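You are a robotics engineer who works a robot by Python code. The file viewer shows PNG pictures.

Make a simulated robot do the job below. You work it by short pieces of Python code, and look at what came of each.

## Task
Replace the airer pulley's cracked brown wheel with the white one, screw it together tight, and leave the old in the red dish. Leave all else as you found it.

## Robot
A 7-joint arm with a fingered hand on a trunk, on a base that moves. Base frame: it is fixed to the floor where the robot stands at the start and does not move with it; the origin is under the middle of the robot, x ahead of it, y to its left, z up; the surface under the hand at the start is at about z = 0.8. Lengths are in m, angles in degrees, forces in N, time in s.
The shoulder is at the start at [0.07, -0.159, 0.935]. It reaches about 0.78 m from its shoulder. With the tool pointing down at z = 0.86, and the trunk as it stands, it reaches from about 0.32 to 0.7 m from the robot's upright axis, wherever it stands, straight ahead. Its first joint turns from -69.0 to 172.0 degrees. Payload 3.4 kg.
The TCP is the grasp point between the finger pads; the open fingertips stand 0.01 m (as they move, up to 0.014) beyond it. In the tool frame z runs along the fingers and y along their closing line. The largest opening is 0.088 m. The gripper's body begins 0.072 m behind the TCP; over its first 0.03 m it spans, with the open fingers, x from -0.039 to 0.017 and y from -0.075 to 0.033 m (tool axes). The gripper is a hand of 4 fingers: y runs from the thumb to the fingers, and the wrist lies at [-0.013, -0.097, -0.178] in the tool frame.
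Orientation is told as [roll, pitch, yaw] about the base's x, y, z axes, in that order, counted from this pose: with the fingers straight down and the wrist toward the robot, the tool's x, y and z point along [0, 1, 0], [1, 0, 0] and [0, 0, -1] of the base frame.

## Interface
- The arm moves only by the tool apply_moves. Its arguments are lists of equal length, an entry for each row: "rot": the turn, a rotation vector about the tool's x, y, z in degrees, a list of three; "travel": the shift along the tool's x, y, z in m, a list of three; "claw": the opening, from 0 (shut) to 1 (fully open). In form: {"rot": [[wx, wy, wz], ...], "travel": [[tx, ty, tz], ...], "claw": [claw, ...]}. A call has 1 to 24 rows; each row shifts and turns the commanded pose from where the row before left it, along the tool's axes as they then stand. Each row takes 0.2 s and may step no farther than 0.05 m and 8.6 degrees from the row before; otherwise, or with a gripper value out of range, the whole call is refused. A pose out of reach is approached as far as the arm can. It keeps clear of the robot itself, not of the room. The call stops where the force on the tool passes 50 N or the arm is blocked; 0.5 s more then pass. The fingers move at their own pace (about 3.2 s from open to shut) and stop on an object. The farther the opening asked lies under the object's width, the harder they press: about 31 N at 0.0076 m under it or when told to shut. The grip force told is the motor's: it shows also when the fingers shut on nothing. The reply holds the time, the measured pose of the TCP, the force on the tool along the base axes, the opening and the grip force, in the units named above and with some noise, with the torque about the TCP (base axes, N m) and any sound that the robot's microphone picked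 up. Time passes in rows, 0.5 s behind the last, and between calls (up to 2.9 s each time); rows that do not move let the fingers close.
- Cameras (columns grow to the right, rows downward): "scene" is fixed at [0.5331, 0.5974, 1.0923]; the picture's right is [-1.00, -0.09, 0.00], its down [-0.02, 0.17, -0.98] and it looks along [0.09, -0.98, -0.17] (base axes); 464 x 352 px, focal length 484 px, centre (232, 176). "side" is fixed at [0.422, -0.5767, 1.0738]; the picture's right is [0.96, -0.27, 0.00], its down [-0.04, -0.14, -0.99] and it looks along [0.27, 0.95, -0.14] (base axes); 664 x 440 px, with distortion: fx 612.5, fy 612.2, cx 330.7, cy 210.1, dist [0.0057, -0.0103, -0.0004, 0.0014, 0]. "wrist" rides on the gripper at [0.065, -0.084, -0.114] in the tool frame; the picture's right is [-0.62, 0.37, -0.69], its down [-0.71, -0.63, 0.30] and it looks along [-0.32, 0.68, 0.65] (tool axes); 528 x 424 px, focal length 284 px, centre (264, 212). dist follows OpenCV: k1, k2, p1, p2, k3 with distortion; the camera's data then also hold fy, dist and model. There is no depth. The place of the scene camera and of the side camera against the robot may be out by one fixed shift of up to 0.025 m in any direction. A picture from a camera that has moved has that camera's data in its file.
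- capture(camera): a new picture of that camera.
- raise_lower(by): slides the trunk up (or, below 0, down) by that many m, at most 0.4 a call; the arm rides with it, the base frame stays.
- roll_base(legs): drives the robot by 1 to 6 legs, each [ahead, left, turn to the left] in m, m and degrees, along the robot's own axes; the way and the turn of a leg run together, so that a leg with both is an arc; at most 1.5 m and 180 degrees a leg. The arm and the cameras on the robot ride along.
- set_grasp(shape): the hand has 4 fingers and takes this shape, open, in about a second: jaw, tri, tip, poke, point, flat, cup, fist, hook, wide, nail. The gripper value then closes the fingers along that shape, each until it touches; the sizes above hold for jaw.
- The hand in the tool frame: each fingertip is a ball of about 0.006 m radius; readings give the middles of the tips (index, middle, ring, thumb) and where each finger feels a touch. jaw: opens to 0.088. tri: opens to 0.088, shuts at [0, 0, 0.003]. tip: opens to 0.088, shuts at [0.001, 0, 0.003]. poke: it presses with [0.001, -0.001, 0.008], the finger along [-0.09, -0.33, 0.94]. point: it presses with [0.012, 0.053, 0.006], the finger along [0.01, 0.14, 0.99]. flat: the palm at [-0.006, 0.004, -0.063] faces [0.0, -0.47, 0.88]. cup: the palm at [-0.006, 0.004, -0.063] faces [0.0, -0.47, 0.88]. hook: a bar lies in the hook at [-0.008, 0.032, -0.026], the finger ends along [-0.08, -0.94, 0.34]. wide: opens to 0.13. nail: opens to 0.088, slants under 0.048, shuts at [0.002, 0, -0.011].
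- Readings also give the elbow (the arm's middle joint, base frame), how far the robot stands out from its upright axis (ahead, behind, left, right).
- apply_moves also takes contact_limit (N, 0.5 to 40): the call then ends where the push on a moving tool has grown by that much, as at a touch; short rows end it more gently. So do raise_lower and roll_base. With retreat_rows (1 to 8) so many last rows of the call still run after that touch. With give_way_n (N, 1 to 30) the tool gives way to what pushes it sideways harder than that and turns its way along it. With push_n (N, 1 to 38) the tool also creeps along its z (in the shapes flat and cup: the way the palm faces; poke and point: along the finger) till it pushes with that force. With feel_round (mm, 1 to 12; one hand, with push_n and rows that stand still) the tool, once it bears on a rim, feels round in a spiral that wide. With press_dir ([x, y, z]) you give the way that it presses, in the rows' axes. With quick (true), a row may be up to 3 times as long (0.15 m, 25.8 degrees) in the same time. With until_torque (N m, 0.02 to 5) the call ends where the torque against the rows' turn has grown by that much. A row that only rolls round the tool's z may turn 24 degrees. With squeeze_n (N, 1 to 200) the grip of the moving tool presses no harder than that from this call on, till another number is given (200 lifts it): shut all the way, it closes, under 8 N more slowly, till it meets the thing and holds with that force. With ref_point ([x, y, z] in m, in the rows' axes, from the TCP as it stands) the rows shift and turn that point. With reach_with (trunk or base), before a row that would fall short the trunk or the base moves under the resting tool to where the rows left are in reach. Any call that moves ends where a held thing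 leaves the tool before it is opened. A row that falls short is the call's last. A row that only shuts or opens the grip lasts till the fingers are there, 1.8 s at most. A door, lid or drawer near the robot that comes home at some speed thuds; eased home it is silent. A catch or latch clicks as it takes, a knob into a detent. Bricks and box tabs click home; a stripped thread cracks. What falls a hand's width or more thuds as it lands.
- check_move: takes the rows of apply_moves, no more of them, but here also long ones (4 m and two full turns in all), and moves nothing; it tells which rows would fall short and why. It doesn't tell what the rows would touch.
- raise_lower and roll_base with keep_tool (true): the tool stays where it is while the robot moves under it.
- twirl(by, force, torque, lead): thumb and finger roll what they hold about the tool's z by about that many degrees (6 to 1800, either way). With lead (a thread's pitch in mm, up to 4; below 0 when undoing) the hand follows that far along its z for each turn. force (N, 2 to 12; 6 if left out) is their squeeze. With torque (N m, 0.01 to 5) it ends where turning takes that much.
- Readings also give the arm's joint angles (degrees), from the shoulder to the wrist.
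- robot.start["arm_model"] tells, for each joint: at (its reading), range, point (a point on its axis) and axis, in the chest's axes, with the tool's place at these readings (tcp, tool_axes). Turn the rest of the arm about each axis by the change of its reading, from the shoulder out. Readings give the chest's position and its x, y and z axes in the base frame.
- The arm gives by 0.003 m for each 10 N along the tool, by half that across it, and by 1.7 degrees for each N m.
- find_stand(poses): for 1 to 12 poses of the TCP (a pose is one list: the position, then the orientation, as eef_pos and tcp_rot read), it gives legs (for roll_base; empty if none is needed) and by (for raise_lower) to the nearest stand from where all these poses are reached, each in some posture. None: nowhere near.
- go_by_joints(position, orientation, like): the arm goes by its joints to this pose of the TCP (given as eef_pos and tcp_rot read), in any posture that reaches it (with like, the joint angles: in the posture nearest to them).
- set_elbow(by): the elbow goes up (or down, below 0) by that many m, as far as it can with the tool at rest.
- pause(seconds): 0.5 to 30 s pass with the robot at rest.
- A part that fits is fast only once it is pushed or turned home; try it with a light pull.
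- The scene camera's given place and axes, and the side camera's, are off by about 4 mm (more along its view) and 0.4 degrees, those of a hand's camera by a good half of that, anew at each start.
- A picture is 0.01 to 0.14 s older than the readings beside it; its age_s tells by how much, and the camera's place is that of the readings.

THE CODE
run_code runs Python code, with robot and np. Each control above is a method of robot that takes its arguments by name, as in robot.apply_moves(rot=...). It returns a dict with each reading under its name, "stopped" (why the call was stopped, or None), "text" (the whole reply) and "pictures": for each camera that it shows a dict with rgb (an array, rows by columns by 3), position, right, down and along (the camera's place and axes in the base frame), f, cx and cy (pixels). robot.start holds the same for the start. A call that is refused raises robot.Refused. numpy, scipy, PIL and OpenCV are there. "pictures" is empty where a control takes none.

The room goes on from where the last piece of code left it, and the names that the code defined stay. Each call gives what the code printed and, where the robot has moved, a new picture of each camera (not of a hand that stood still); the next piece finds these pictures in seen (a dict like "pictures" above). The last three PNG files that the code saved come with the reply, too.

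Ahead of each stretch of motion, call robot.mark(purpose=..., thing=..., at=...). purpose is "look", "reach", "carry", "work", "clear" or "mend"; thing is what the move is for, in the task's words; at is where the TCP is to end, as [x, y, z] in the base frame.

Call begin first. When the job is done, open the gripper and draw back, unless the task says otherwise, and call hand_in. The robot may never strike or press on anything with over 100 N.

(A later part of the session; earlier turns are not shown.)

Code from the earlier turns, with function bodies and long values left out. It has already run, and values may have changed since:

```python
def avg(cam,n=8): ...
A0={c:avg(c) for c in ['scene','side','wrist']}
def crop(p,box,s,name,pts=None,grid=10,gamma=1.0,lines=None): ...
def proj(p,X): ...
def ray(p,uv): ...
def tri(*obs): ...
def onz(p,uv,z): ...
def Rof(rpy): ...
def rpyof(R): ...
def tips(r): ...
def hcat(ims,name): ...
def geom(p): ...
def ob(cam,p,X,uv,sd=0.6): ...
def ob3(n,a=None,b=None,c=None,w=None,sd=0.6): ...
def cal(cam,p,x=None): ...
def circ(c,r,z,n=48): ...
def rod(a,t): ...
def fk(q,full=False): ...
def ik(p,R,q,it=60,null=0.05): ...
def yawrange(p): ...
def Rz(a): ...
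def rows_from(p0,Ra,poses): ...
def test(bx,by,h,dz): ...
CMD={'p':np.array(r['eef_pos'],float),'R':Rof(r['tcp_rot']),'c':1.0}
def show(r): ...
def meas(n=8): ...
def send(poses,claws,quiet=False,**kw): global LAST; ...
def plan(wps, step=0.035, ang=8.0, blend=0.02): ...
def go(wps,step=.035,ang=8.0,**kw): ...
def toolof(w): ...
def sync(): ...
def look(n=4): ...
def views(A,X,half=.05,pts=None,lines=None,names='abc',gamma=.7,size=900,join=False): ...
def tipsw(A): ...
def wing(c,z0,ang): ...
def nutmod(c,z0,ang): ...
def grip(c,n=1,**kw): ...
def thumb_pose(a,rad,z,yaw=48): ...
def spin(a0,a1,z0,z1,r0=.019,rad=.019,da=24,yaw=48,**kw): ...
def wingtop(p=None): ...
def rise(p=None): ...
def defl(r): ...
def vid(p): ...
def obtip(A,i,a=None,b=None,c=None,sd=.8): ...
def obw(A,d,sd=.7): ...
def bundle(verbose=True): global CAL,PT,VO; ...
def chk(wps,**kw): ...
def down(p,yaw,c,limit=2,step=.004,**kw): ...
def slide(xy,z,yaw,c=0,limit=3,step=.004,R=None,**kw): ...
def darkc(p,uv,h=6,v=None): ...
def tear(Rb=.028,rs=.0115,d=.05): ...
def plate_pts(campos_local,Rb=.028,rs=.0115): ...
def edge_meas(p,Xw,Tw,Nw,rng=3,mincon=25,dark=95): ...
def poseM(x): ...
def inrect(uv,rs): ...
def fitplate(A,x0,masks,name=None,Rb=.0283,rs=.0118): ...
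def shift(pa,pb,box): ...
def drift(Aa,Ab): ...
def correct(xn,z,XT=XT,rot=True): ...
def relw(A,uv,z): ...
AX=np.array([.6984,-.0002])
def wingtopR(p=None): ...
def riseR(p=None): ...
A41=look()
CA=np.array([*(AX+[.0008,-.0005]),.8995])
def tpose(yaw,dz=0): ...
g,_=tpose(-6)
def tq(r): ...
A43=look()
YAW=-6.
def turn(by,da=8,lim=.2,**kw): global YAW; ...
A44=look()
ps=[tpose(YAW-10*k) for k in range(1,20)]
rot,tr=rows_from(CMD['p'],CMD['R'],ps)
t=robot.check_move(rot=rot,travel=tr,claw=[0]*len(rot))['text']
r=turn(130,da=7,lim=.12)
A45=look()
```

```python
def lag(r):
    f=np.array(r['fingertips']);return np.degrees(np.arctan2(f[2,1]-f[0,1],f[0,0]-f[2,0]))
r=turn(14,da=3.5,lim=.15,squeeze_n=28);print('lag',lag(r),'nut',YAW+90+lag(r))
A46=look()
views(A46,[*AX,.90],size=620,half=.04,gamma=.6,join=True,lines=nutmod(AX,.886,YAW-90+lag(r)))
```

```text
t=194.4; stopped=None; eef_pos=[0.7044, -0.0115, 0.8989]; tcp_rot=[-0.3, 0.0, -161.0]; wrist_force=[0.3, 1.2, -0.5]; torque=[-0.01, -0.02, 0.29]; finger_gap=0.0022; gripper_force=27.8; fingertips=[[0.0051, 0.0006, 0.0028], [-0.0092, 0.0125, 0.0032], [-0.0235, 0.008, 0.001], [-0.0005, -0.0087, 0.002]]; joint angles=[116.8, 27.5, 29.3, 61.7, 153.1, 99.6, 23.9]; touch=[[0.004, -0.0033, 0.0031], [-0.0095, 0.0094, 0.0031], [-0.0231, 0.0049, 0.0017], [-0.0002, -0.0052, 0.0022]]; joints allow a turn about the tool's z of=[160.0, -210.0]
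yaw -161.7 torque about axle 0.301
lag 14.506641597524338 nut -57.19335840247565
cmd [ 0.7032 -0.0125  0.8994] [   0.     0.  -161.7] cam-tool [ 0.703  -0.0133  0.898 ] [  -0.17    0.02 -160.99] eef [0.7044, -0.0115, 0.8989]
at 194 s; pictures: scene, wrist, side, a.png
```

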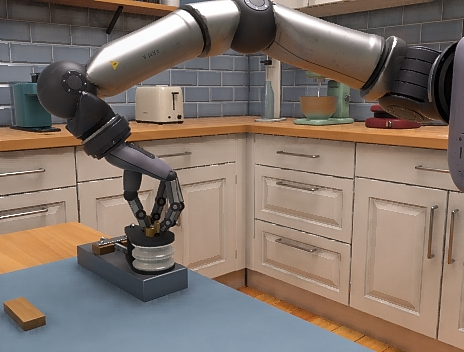

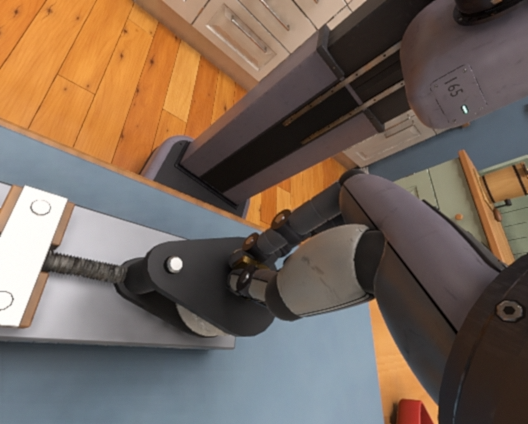

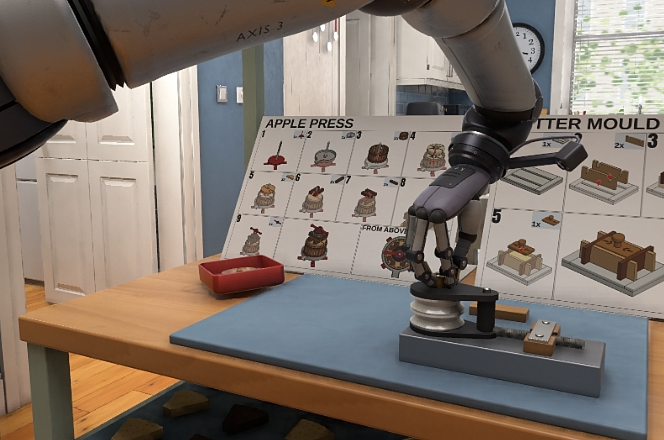

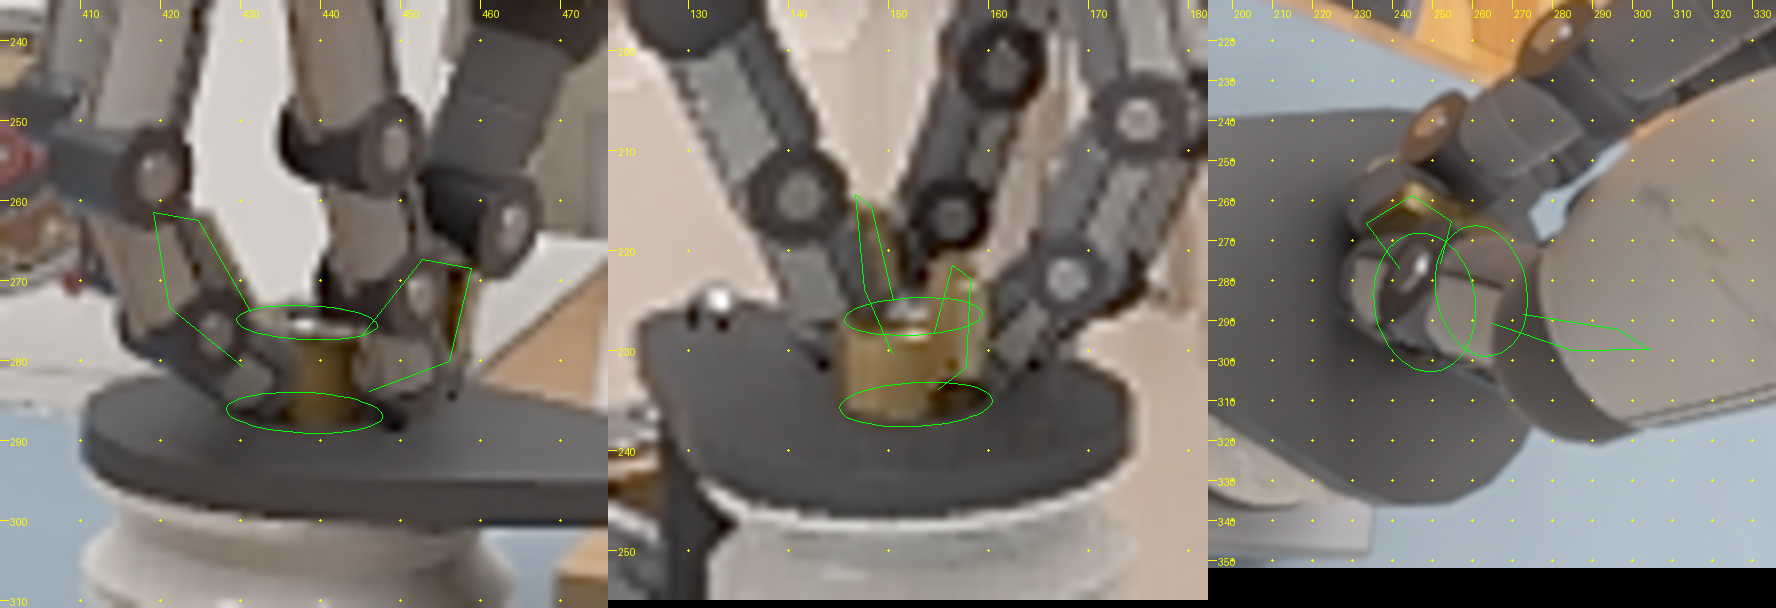

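```python
drift(A41,A46)
r=turn(8,da=2.7,lim=.13,squeeze_n=31);print('lag',lag(r),'nut',YAW+90+lag(r))
A47=look();drift(A41,A47)
views(A47,[*AX,.90],size=620,half=.04,gamma=.6,join=True,lines=nutmod(AX,.886,YAW-90+lag(r)))
```

```text
side {'blockL': [0.04, 0.02], 'blockR': [0.01, 0.02], 'clamp': [-0.0, 0.04], 'bg': [0.0, -0.0]}
scene {'blockN': [0.09, -0.03], 'blockF': [-0.0, 0.02], 'bg': [0.0, 0.0]}
t=195.6; stopped=None; eef_pos=[0.7019, -0.0132, 0.8981]; tcp_rot=[-0.3, 0.2, -168.8]; wrist_force=[0.6, 1.0, 0.0]; torque=[0.05, 0.03, 0.37]; finger_gap=0.0028; gripper_force=30.3; fingertips=[[0.005, -0.001, 0.002], [-0.0099, 0.0127, 0.0032], [-0.0231, 0.0086, 0.0005], [-0.0005, -0.0087, 0.002]]; joint angles=[116.5, 31.0, 32.3, 62.8, 153.4, 98.1, 31.7]; touch=[[0.0038, -0.0026, 0.0014], [-0.0098, 0.0092, 0.0034], [-0.0239, 0.0067, 0.0002], [0.0001, -0.0055, 0.0015]]; joints allow a turn about the tool's z of=[150.0, -220.0]
yaw -169.7 torque about axle 0.381
lag 18.862065997851136 nut -60.837934002148856
cmd [ 0.7017 -0.0129  0.8993] [   0.     0.  -169.7] cam-tool [ 0.7025 -0.0133  0.8974] [  -0.29    0.16 -168.89] eef [0.7019, -0.0132, 0.8981]
side {'blockL': [0.04, 0.0], 'blockR': [-0.01, 0.03], 'clamp': [-0.01, 0.03], 'bg': [-0.0, -0.0]}
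scene {'blockN': [0.1, -0.04], 'blockF': [0.0, 0.02], 'bg': [0.0, -0.0]}
at 196 s; pictures: scene, wrist, side, a.png
```

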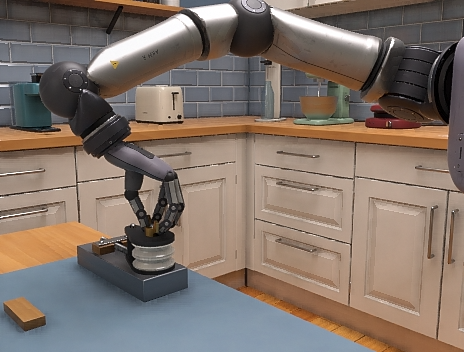

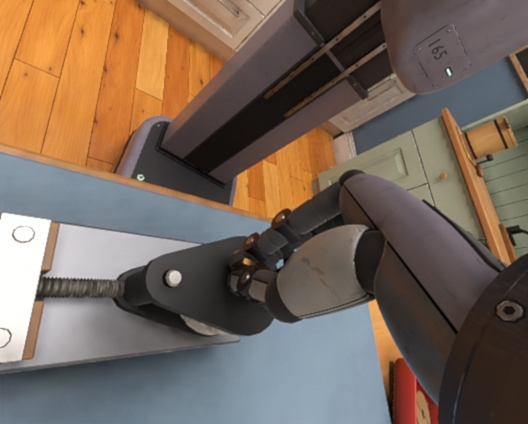

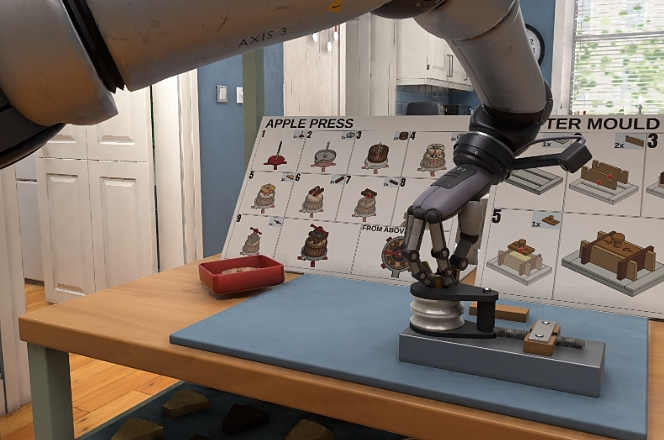

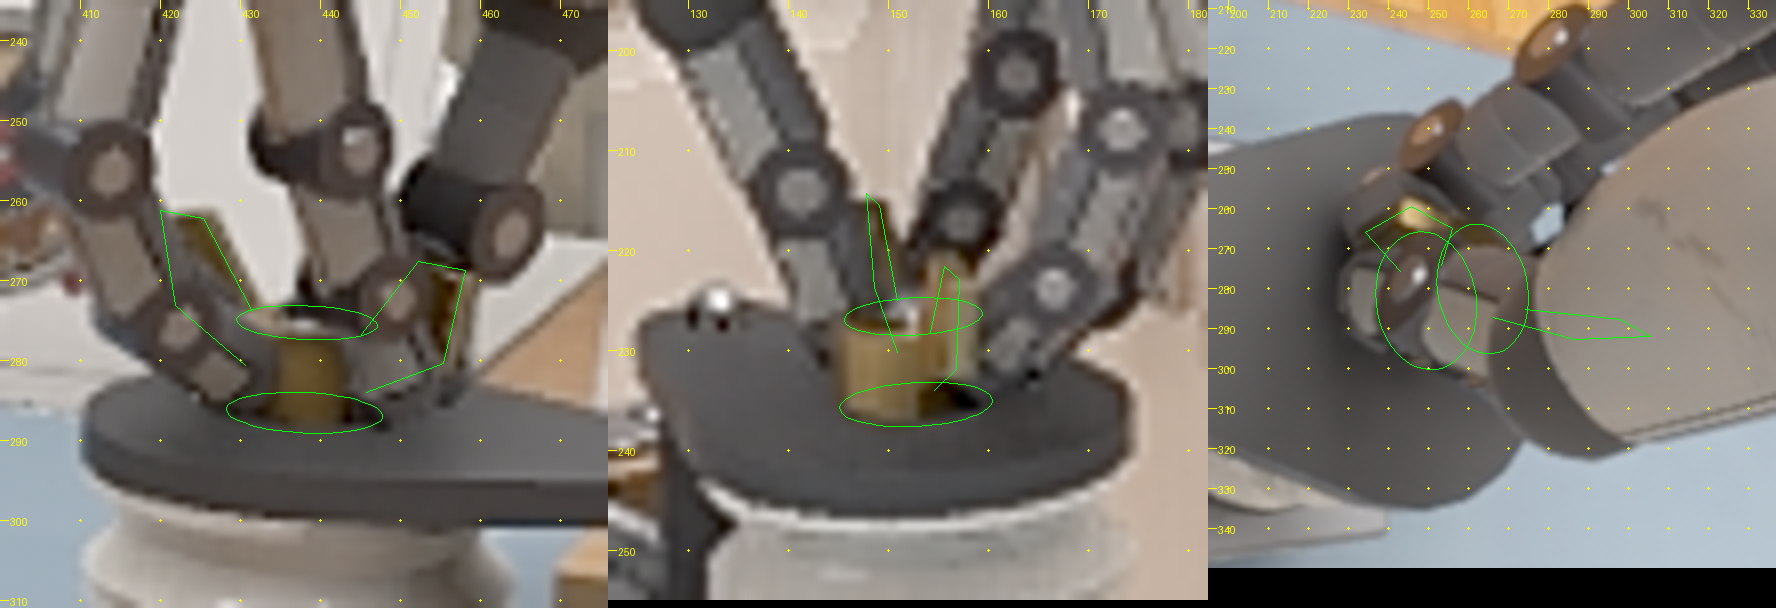

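```python
END=np.array([.60,.02,1.05])
robot.mark(purpose="clear",thing="the pulley's wing nut",at=END.tolist())
r=grip(.04,n=1)
p0=CMD['p'].copy()
wp=[(p0+[0,0,.035],YAW+5,.055,.012),(p0+[-.02,.004,.085],-140,.07),(END,-80,.085)]
if r['finger_gap']>.03 and chk(wp): r=go(wp)
A48=look(8)
hcat([crop(A['side'],(400,250,510,345),7,'a.png',gamma=.7) for A in (A0,A48)],'a.png')
hcat([crop(A['scene'],(115,205,185,282),9,'b.png',gamma=.7) for A in (A0,A48)],'b.png')
hcat([crop(A['side'],(185,240,300,305),6,'c.png',gamma=.8) for A in (A0,A48)],'c.png')
drift(A0,A48)
print('hub',shift(A0['side'],A48['side'],(432,270,446,290)),'plate',shift(A0['side'],A48['side'],(470,284,502,303)),'rest',shift(A0['scene'],A48['scene'],(1,292,50,335)))
```

```text
t=197.0; stopped=None; eef_pos=[0.7019, -0.0129, 0.8984]; tcp_rot=[-0.4, 0.1, -169.7]; wrist_force=[0.5, 0.1, -0.2]; torque=[0.0, -0.01, 0.02]; finger_gap=0.0386; gripper_force=0.2; fingertips=[[0.0044, 0.0247, 0.0036], [-0.0091, 0.0263, 0.0029], [-0.0233, 0.0264, 0.0001], [-0.0001, -0.0266, 0.0016]]; joint angles=[116.4, 31.0, 32.3, 62.5, 153.7, 98.1, 32.3]; mean force=[-0.01, 0.3, 0.11]; joints allow a turn about the tool's z of=[150.0, -220.0]
every row is in reach
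t=200.6; stopped=None; eef_pos=[0.5994, 0.019, 1.0486]; tcp_rot=[0.0, 0.2, -79.9]; wrist_force=[0.6, -0.8, 0.0]; torque=[0.01, 0.0, 0.0]; finger_gap=0.083; gripper_force=0.0; fingertips=[[0.0049, 0.0475, 0.0035], [-0.0097, 0.048, 0.0038], [-0.0228, 0.0492, 0.0003], [0.0002, -0.049, 0.0021]]; joint angles=[146.8, 21.0, 42.2, 97.5, 129.0, 106.8, -20.5]; joints allow a turn about the tool's z of=[200.0, -150.0]
cmd [0.6  0.02 1.05] [  0.   0. -80.] cam-tool [0.5996 0.0201 1.0496] [  0.07   0.14 -79.93] eef [0.5994, 0.019, 1.0486]
side {'blockL': [-1.02, 0.5], 'blockR': [-0.99, -0.0], 'clamp': [-0.79, 0.11], 'bg': [-0.0, 0.0]}
scene {'blockN': [1.0, -0.02], 'blockF': [0.46, -0.0], 'bg': [0.0, 0.0]}
hub [-0.74 -0.01] plate [-0.93  0.16] rest [0.43 0.09]
at 201 s; pictures: scene, wrist, side, a.png, b.png, c.png
```

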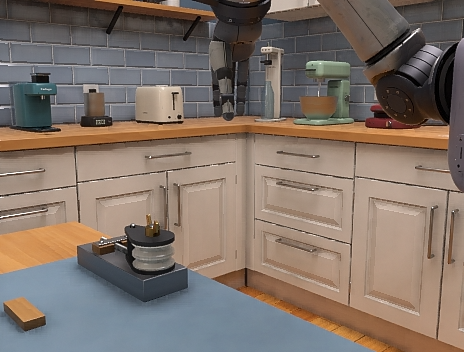

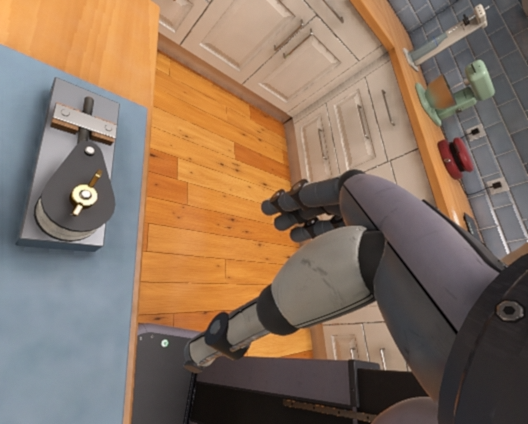

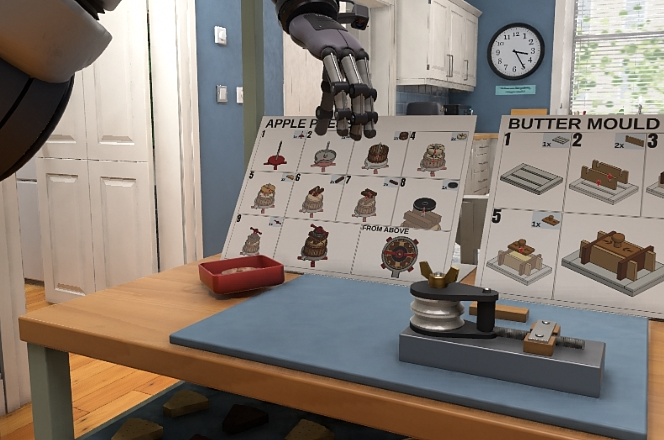

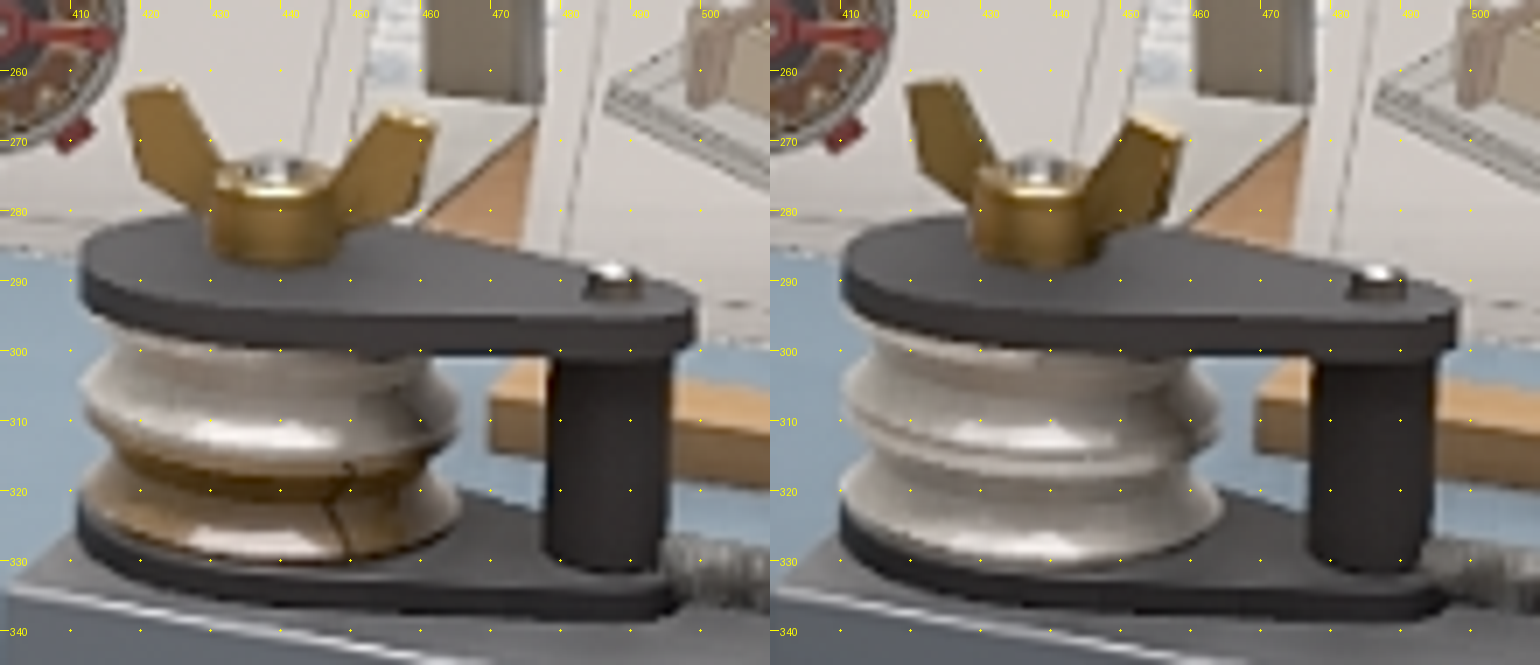

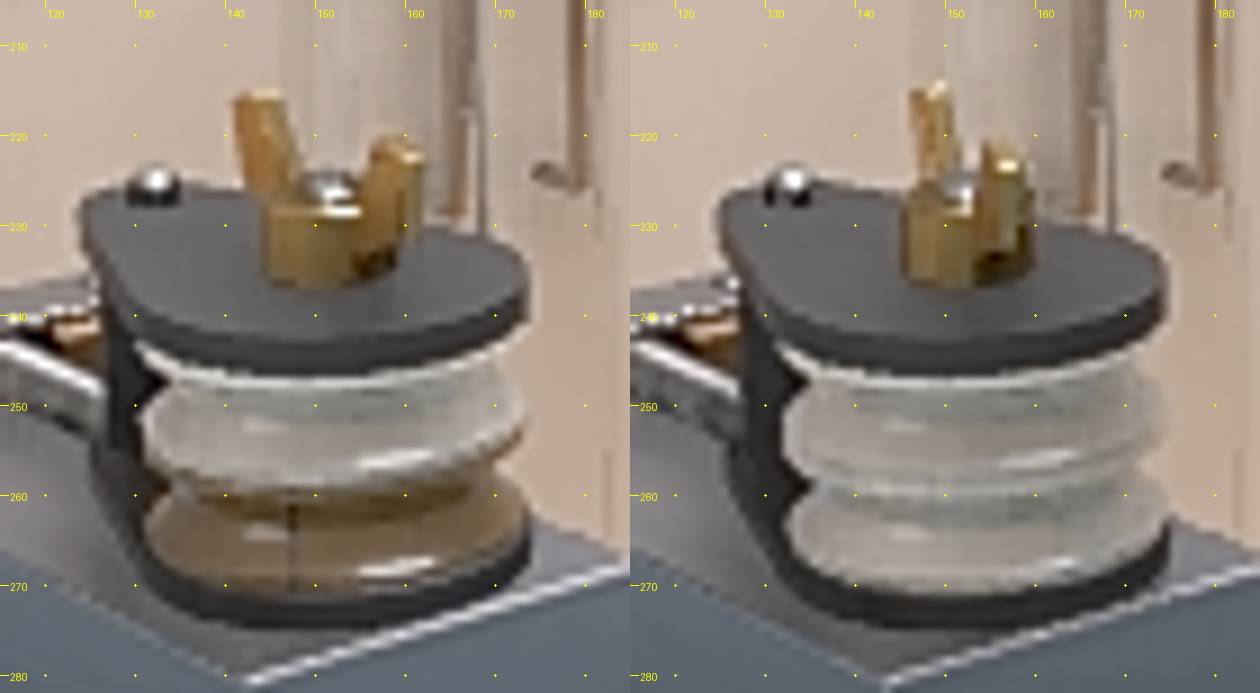

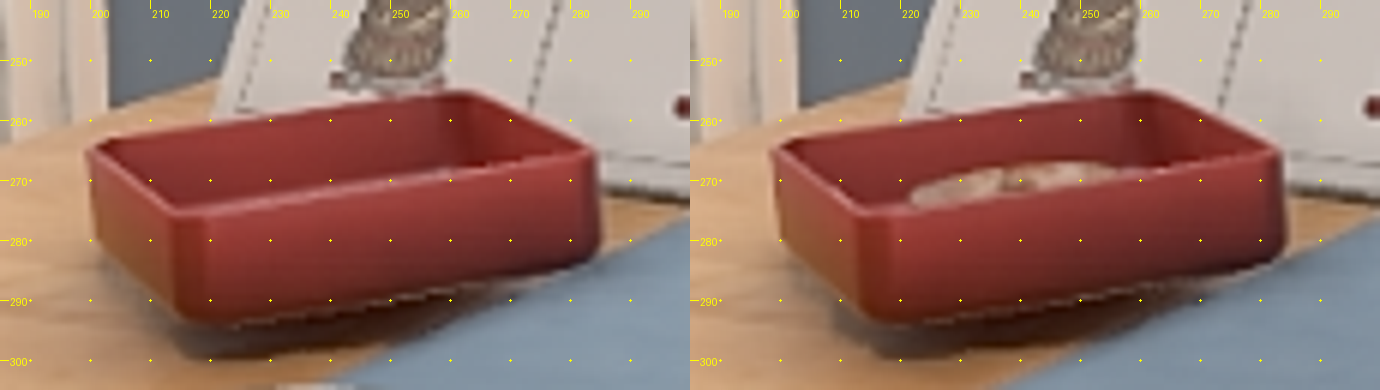

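Request:
hand_in()

```text
Handed in.
```

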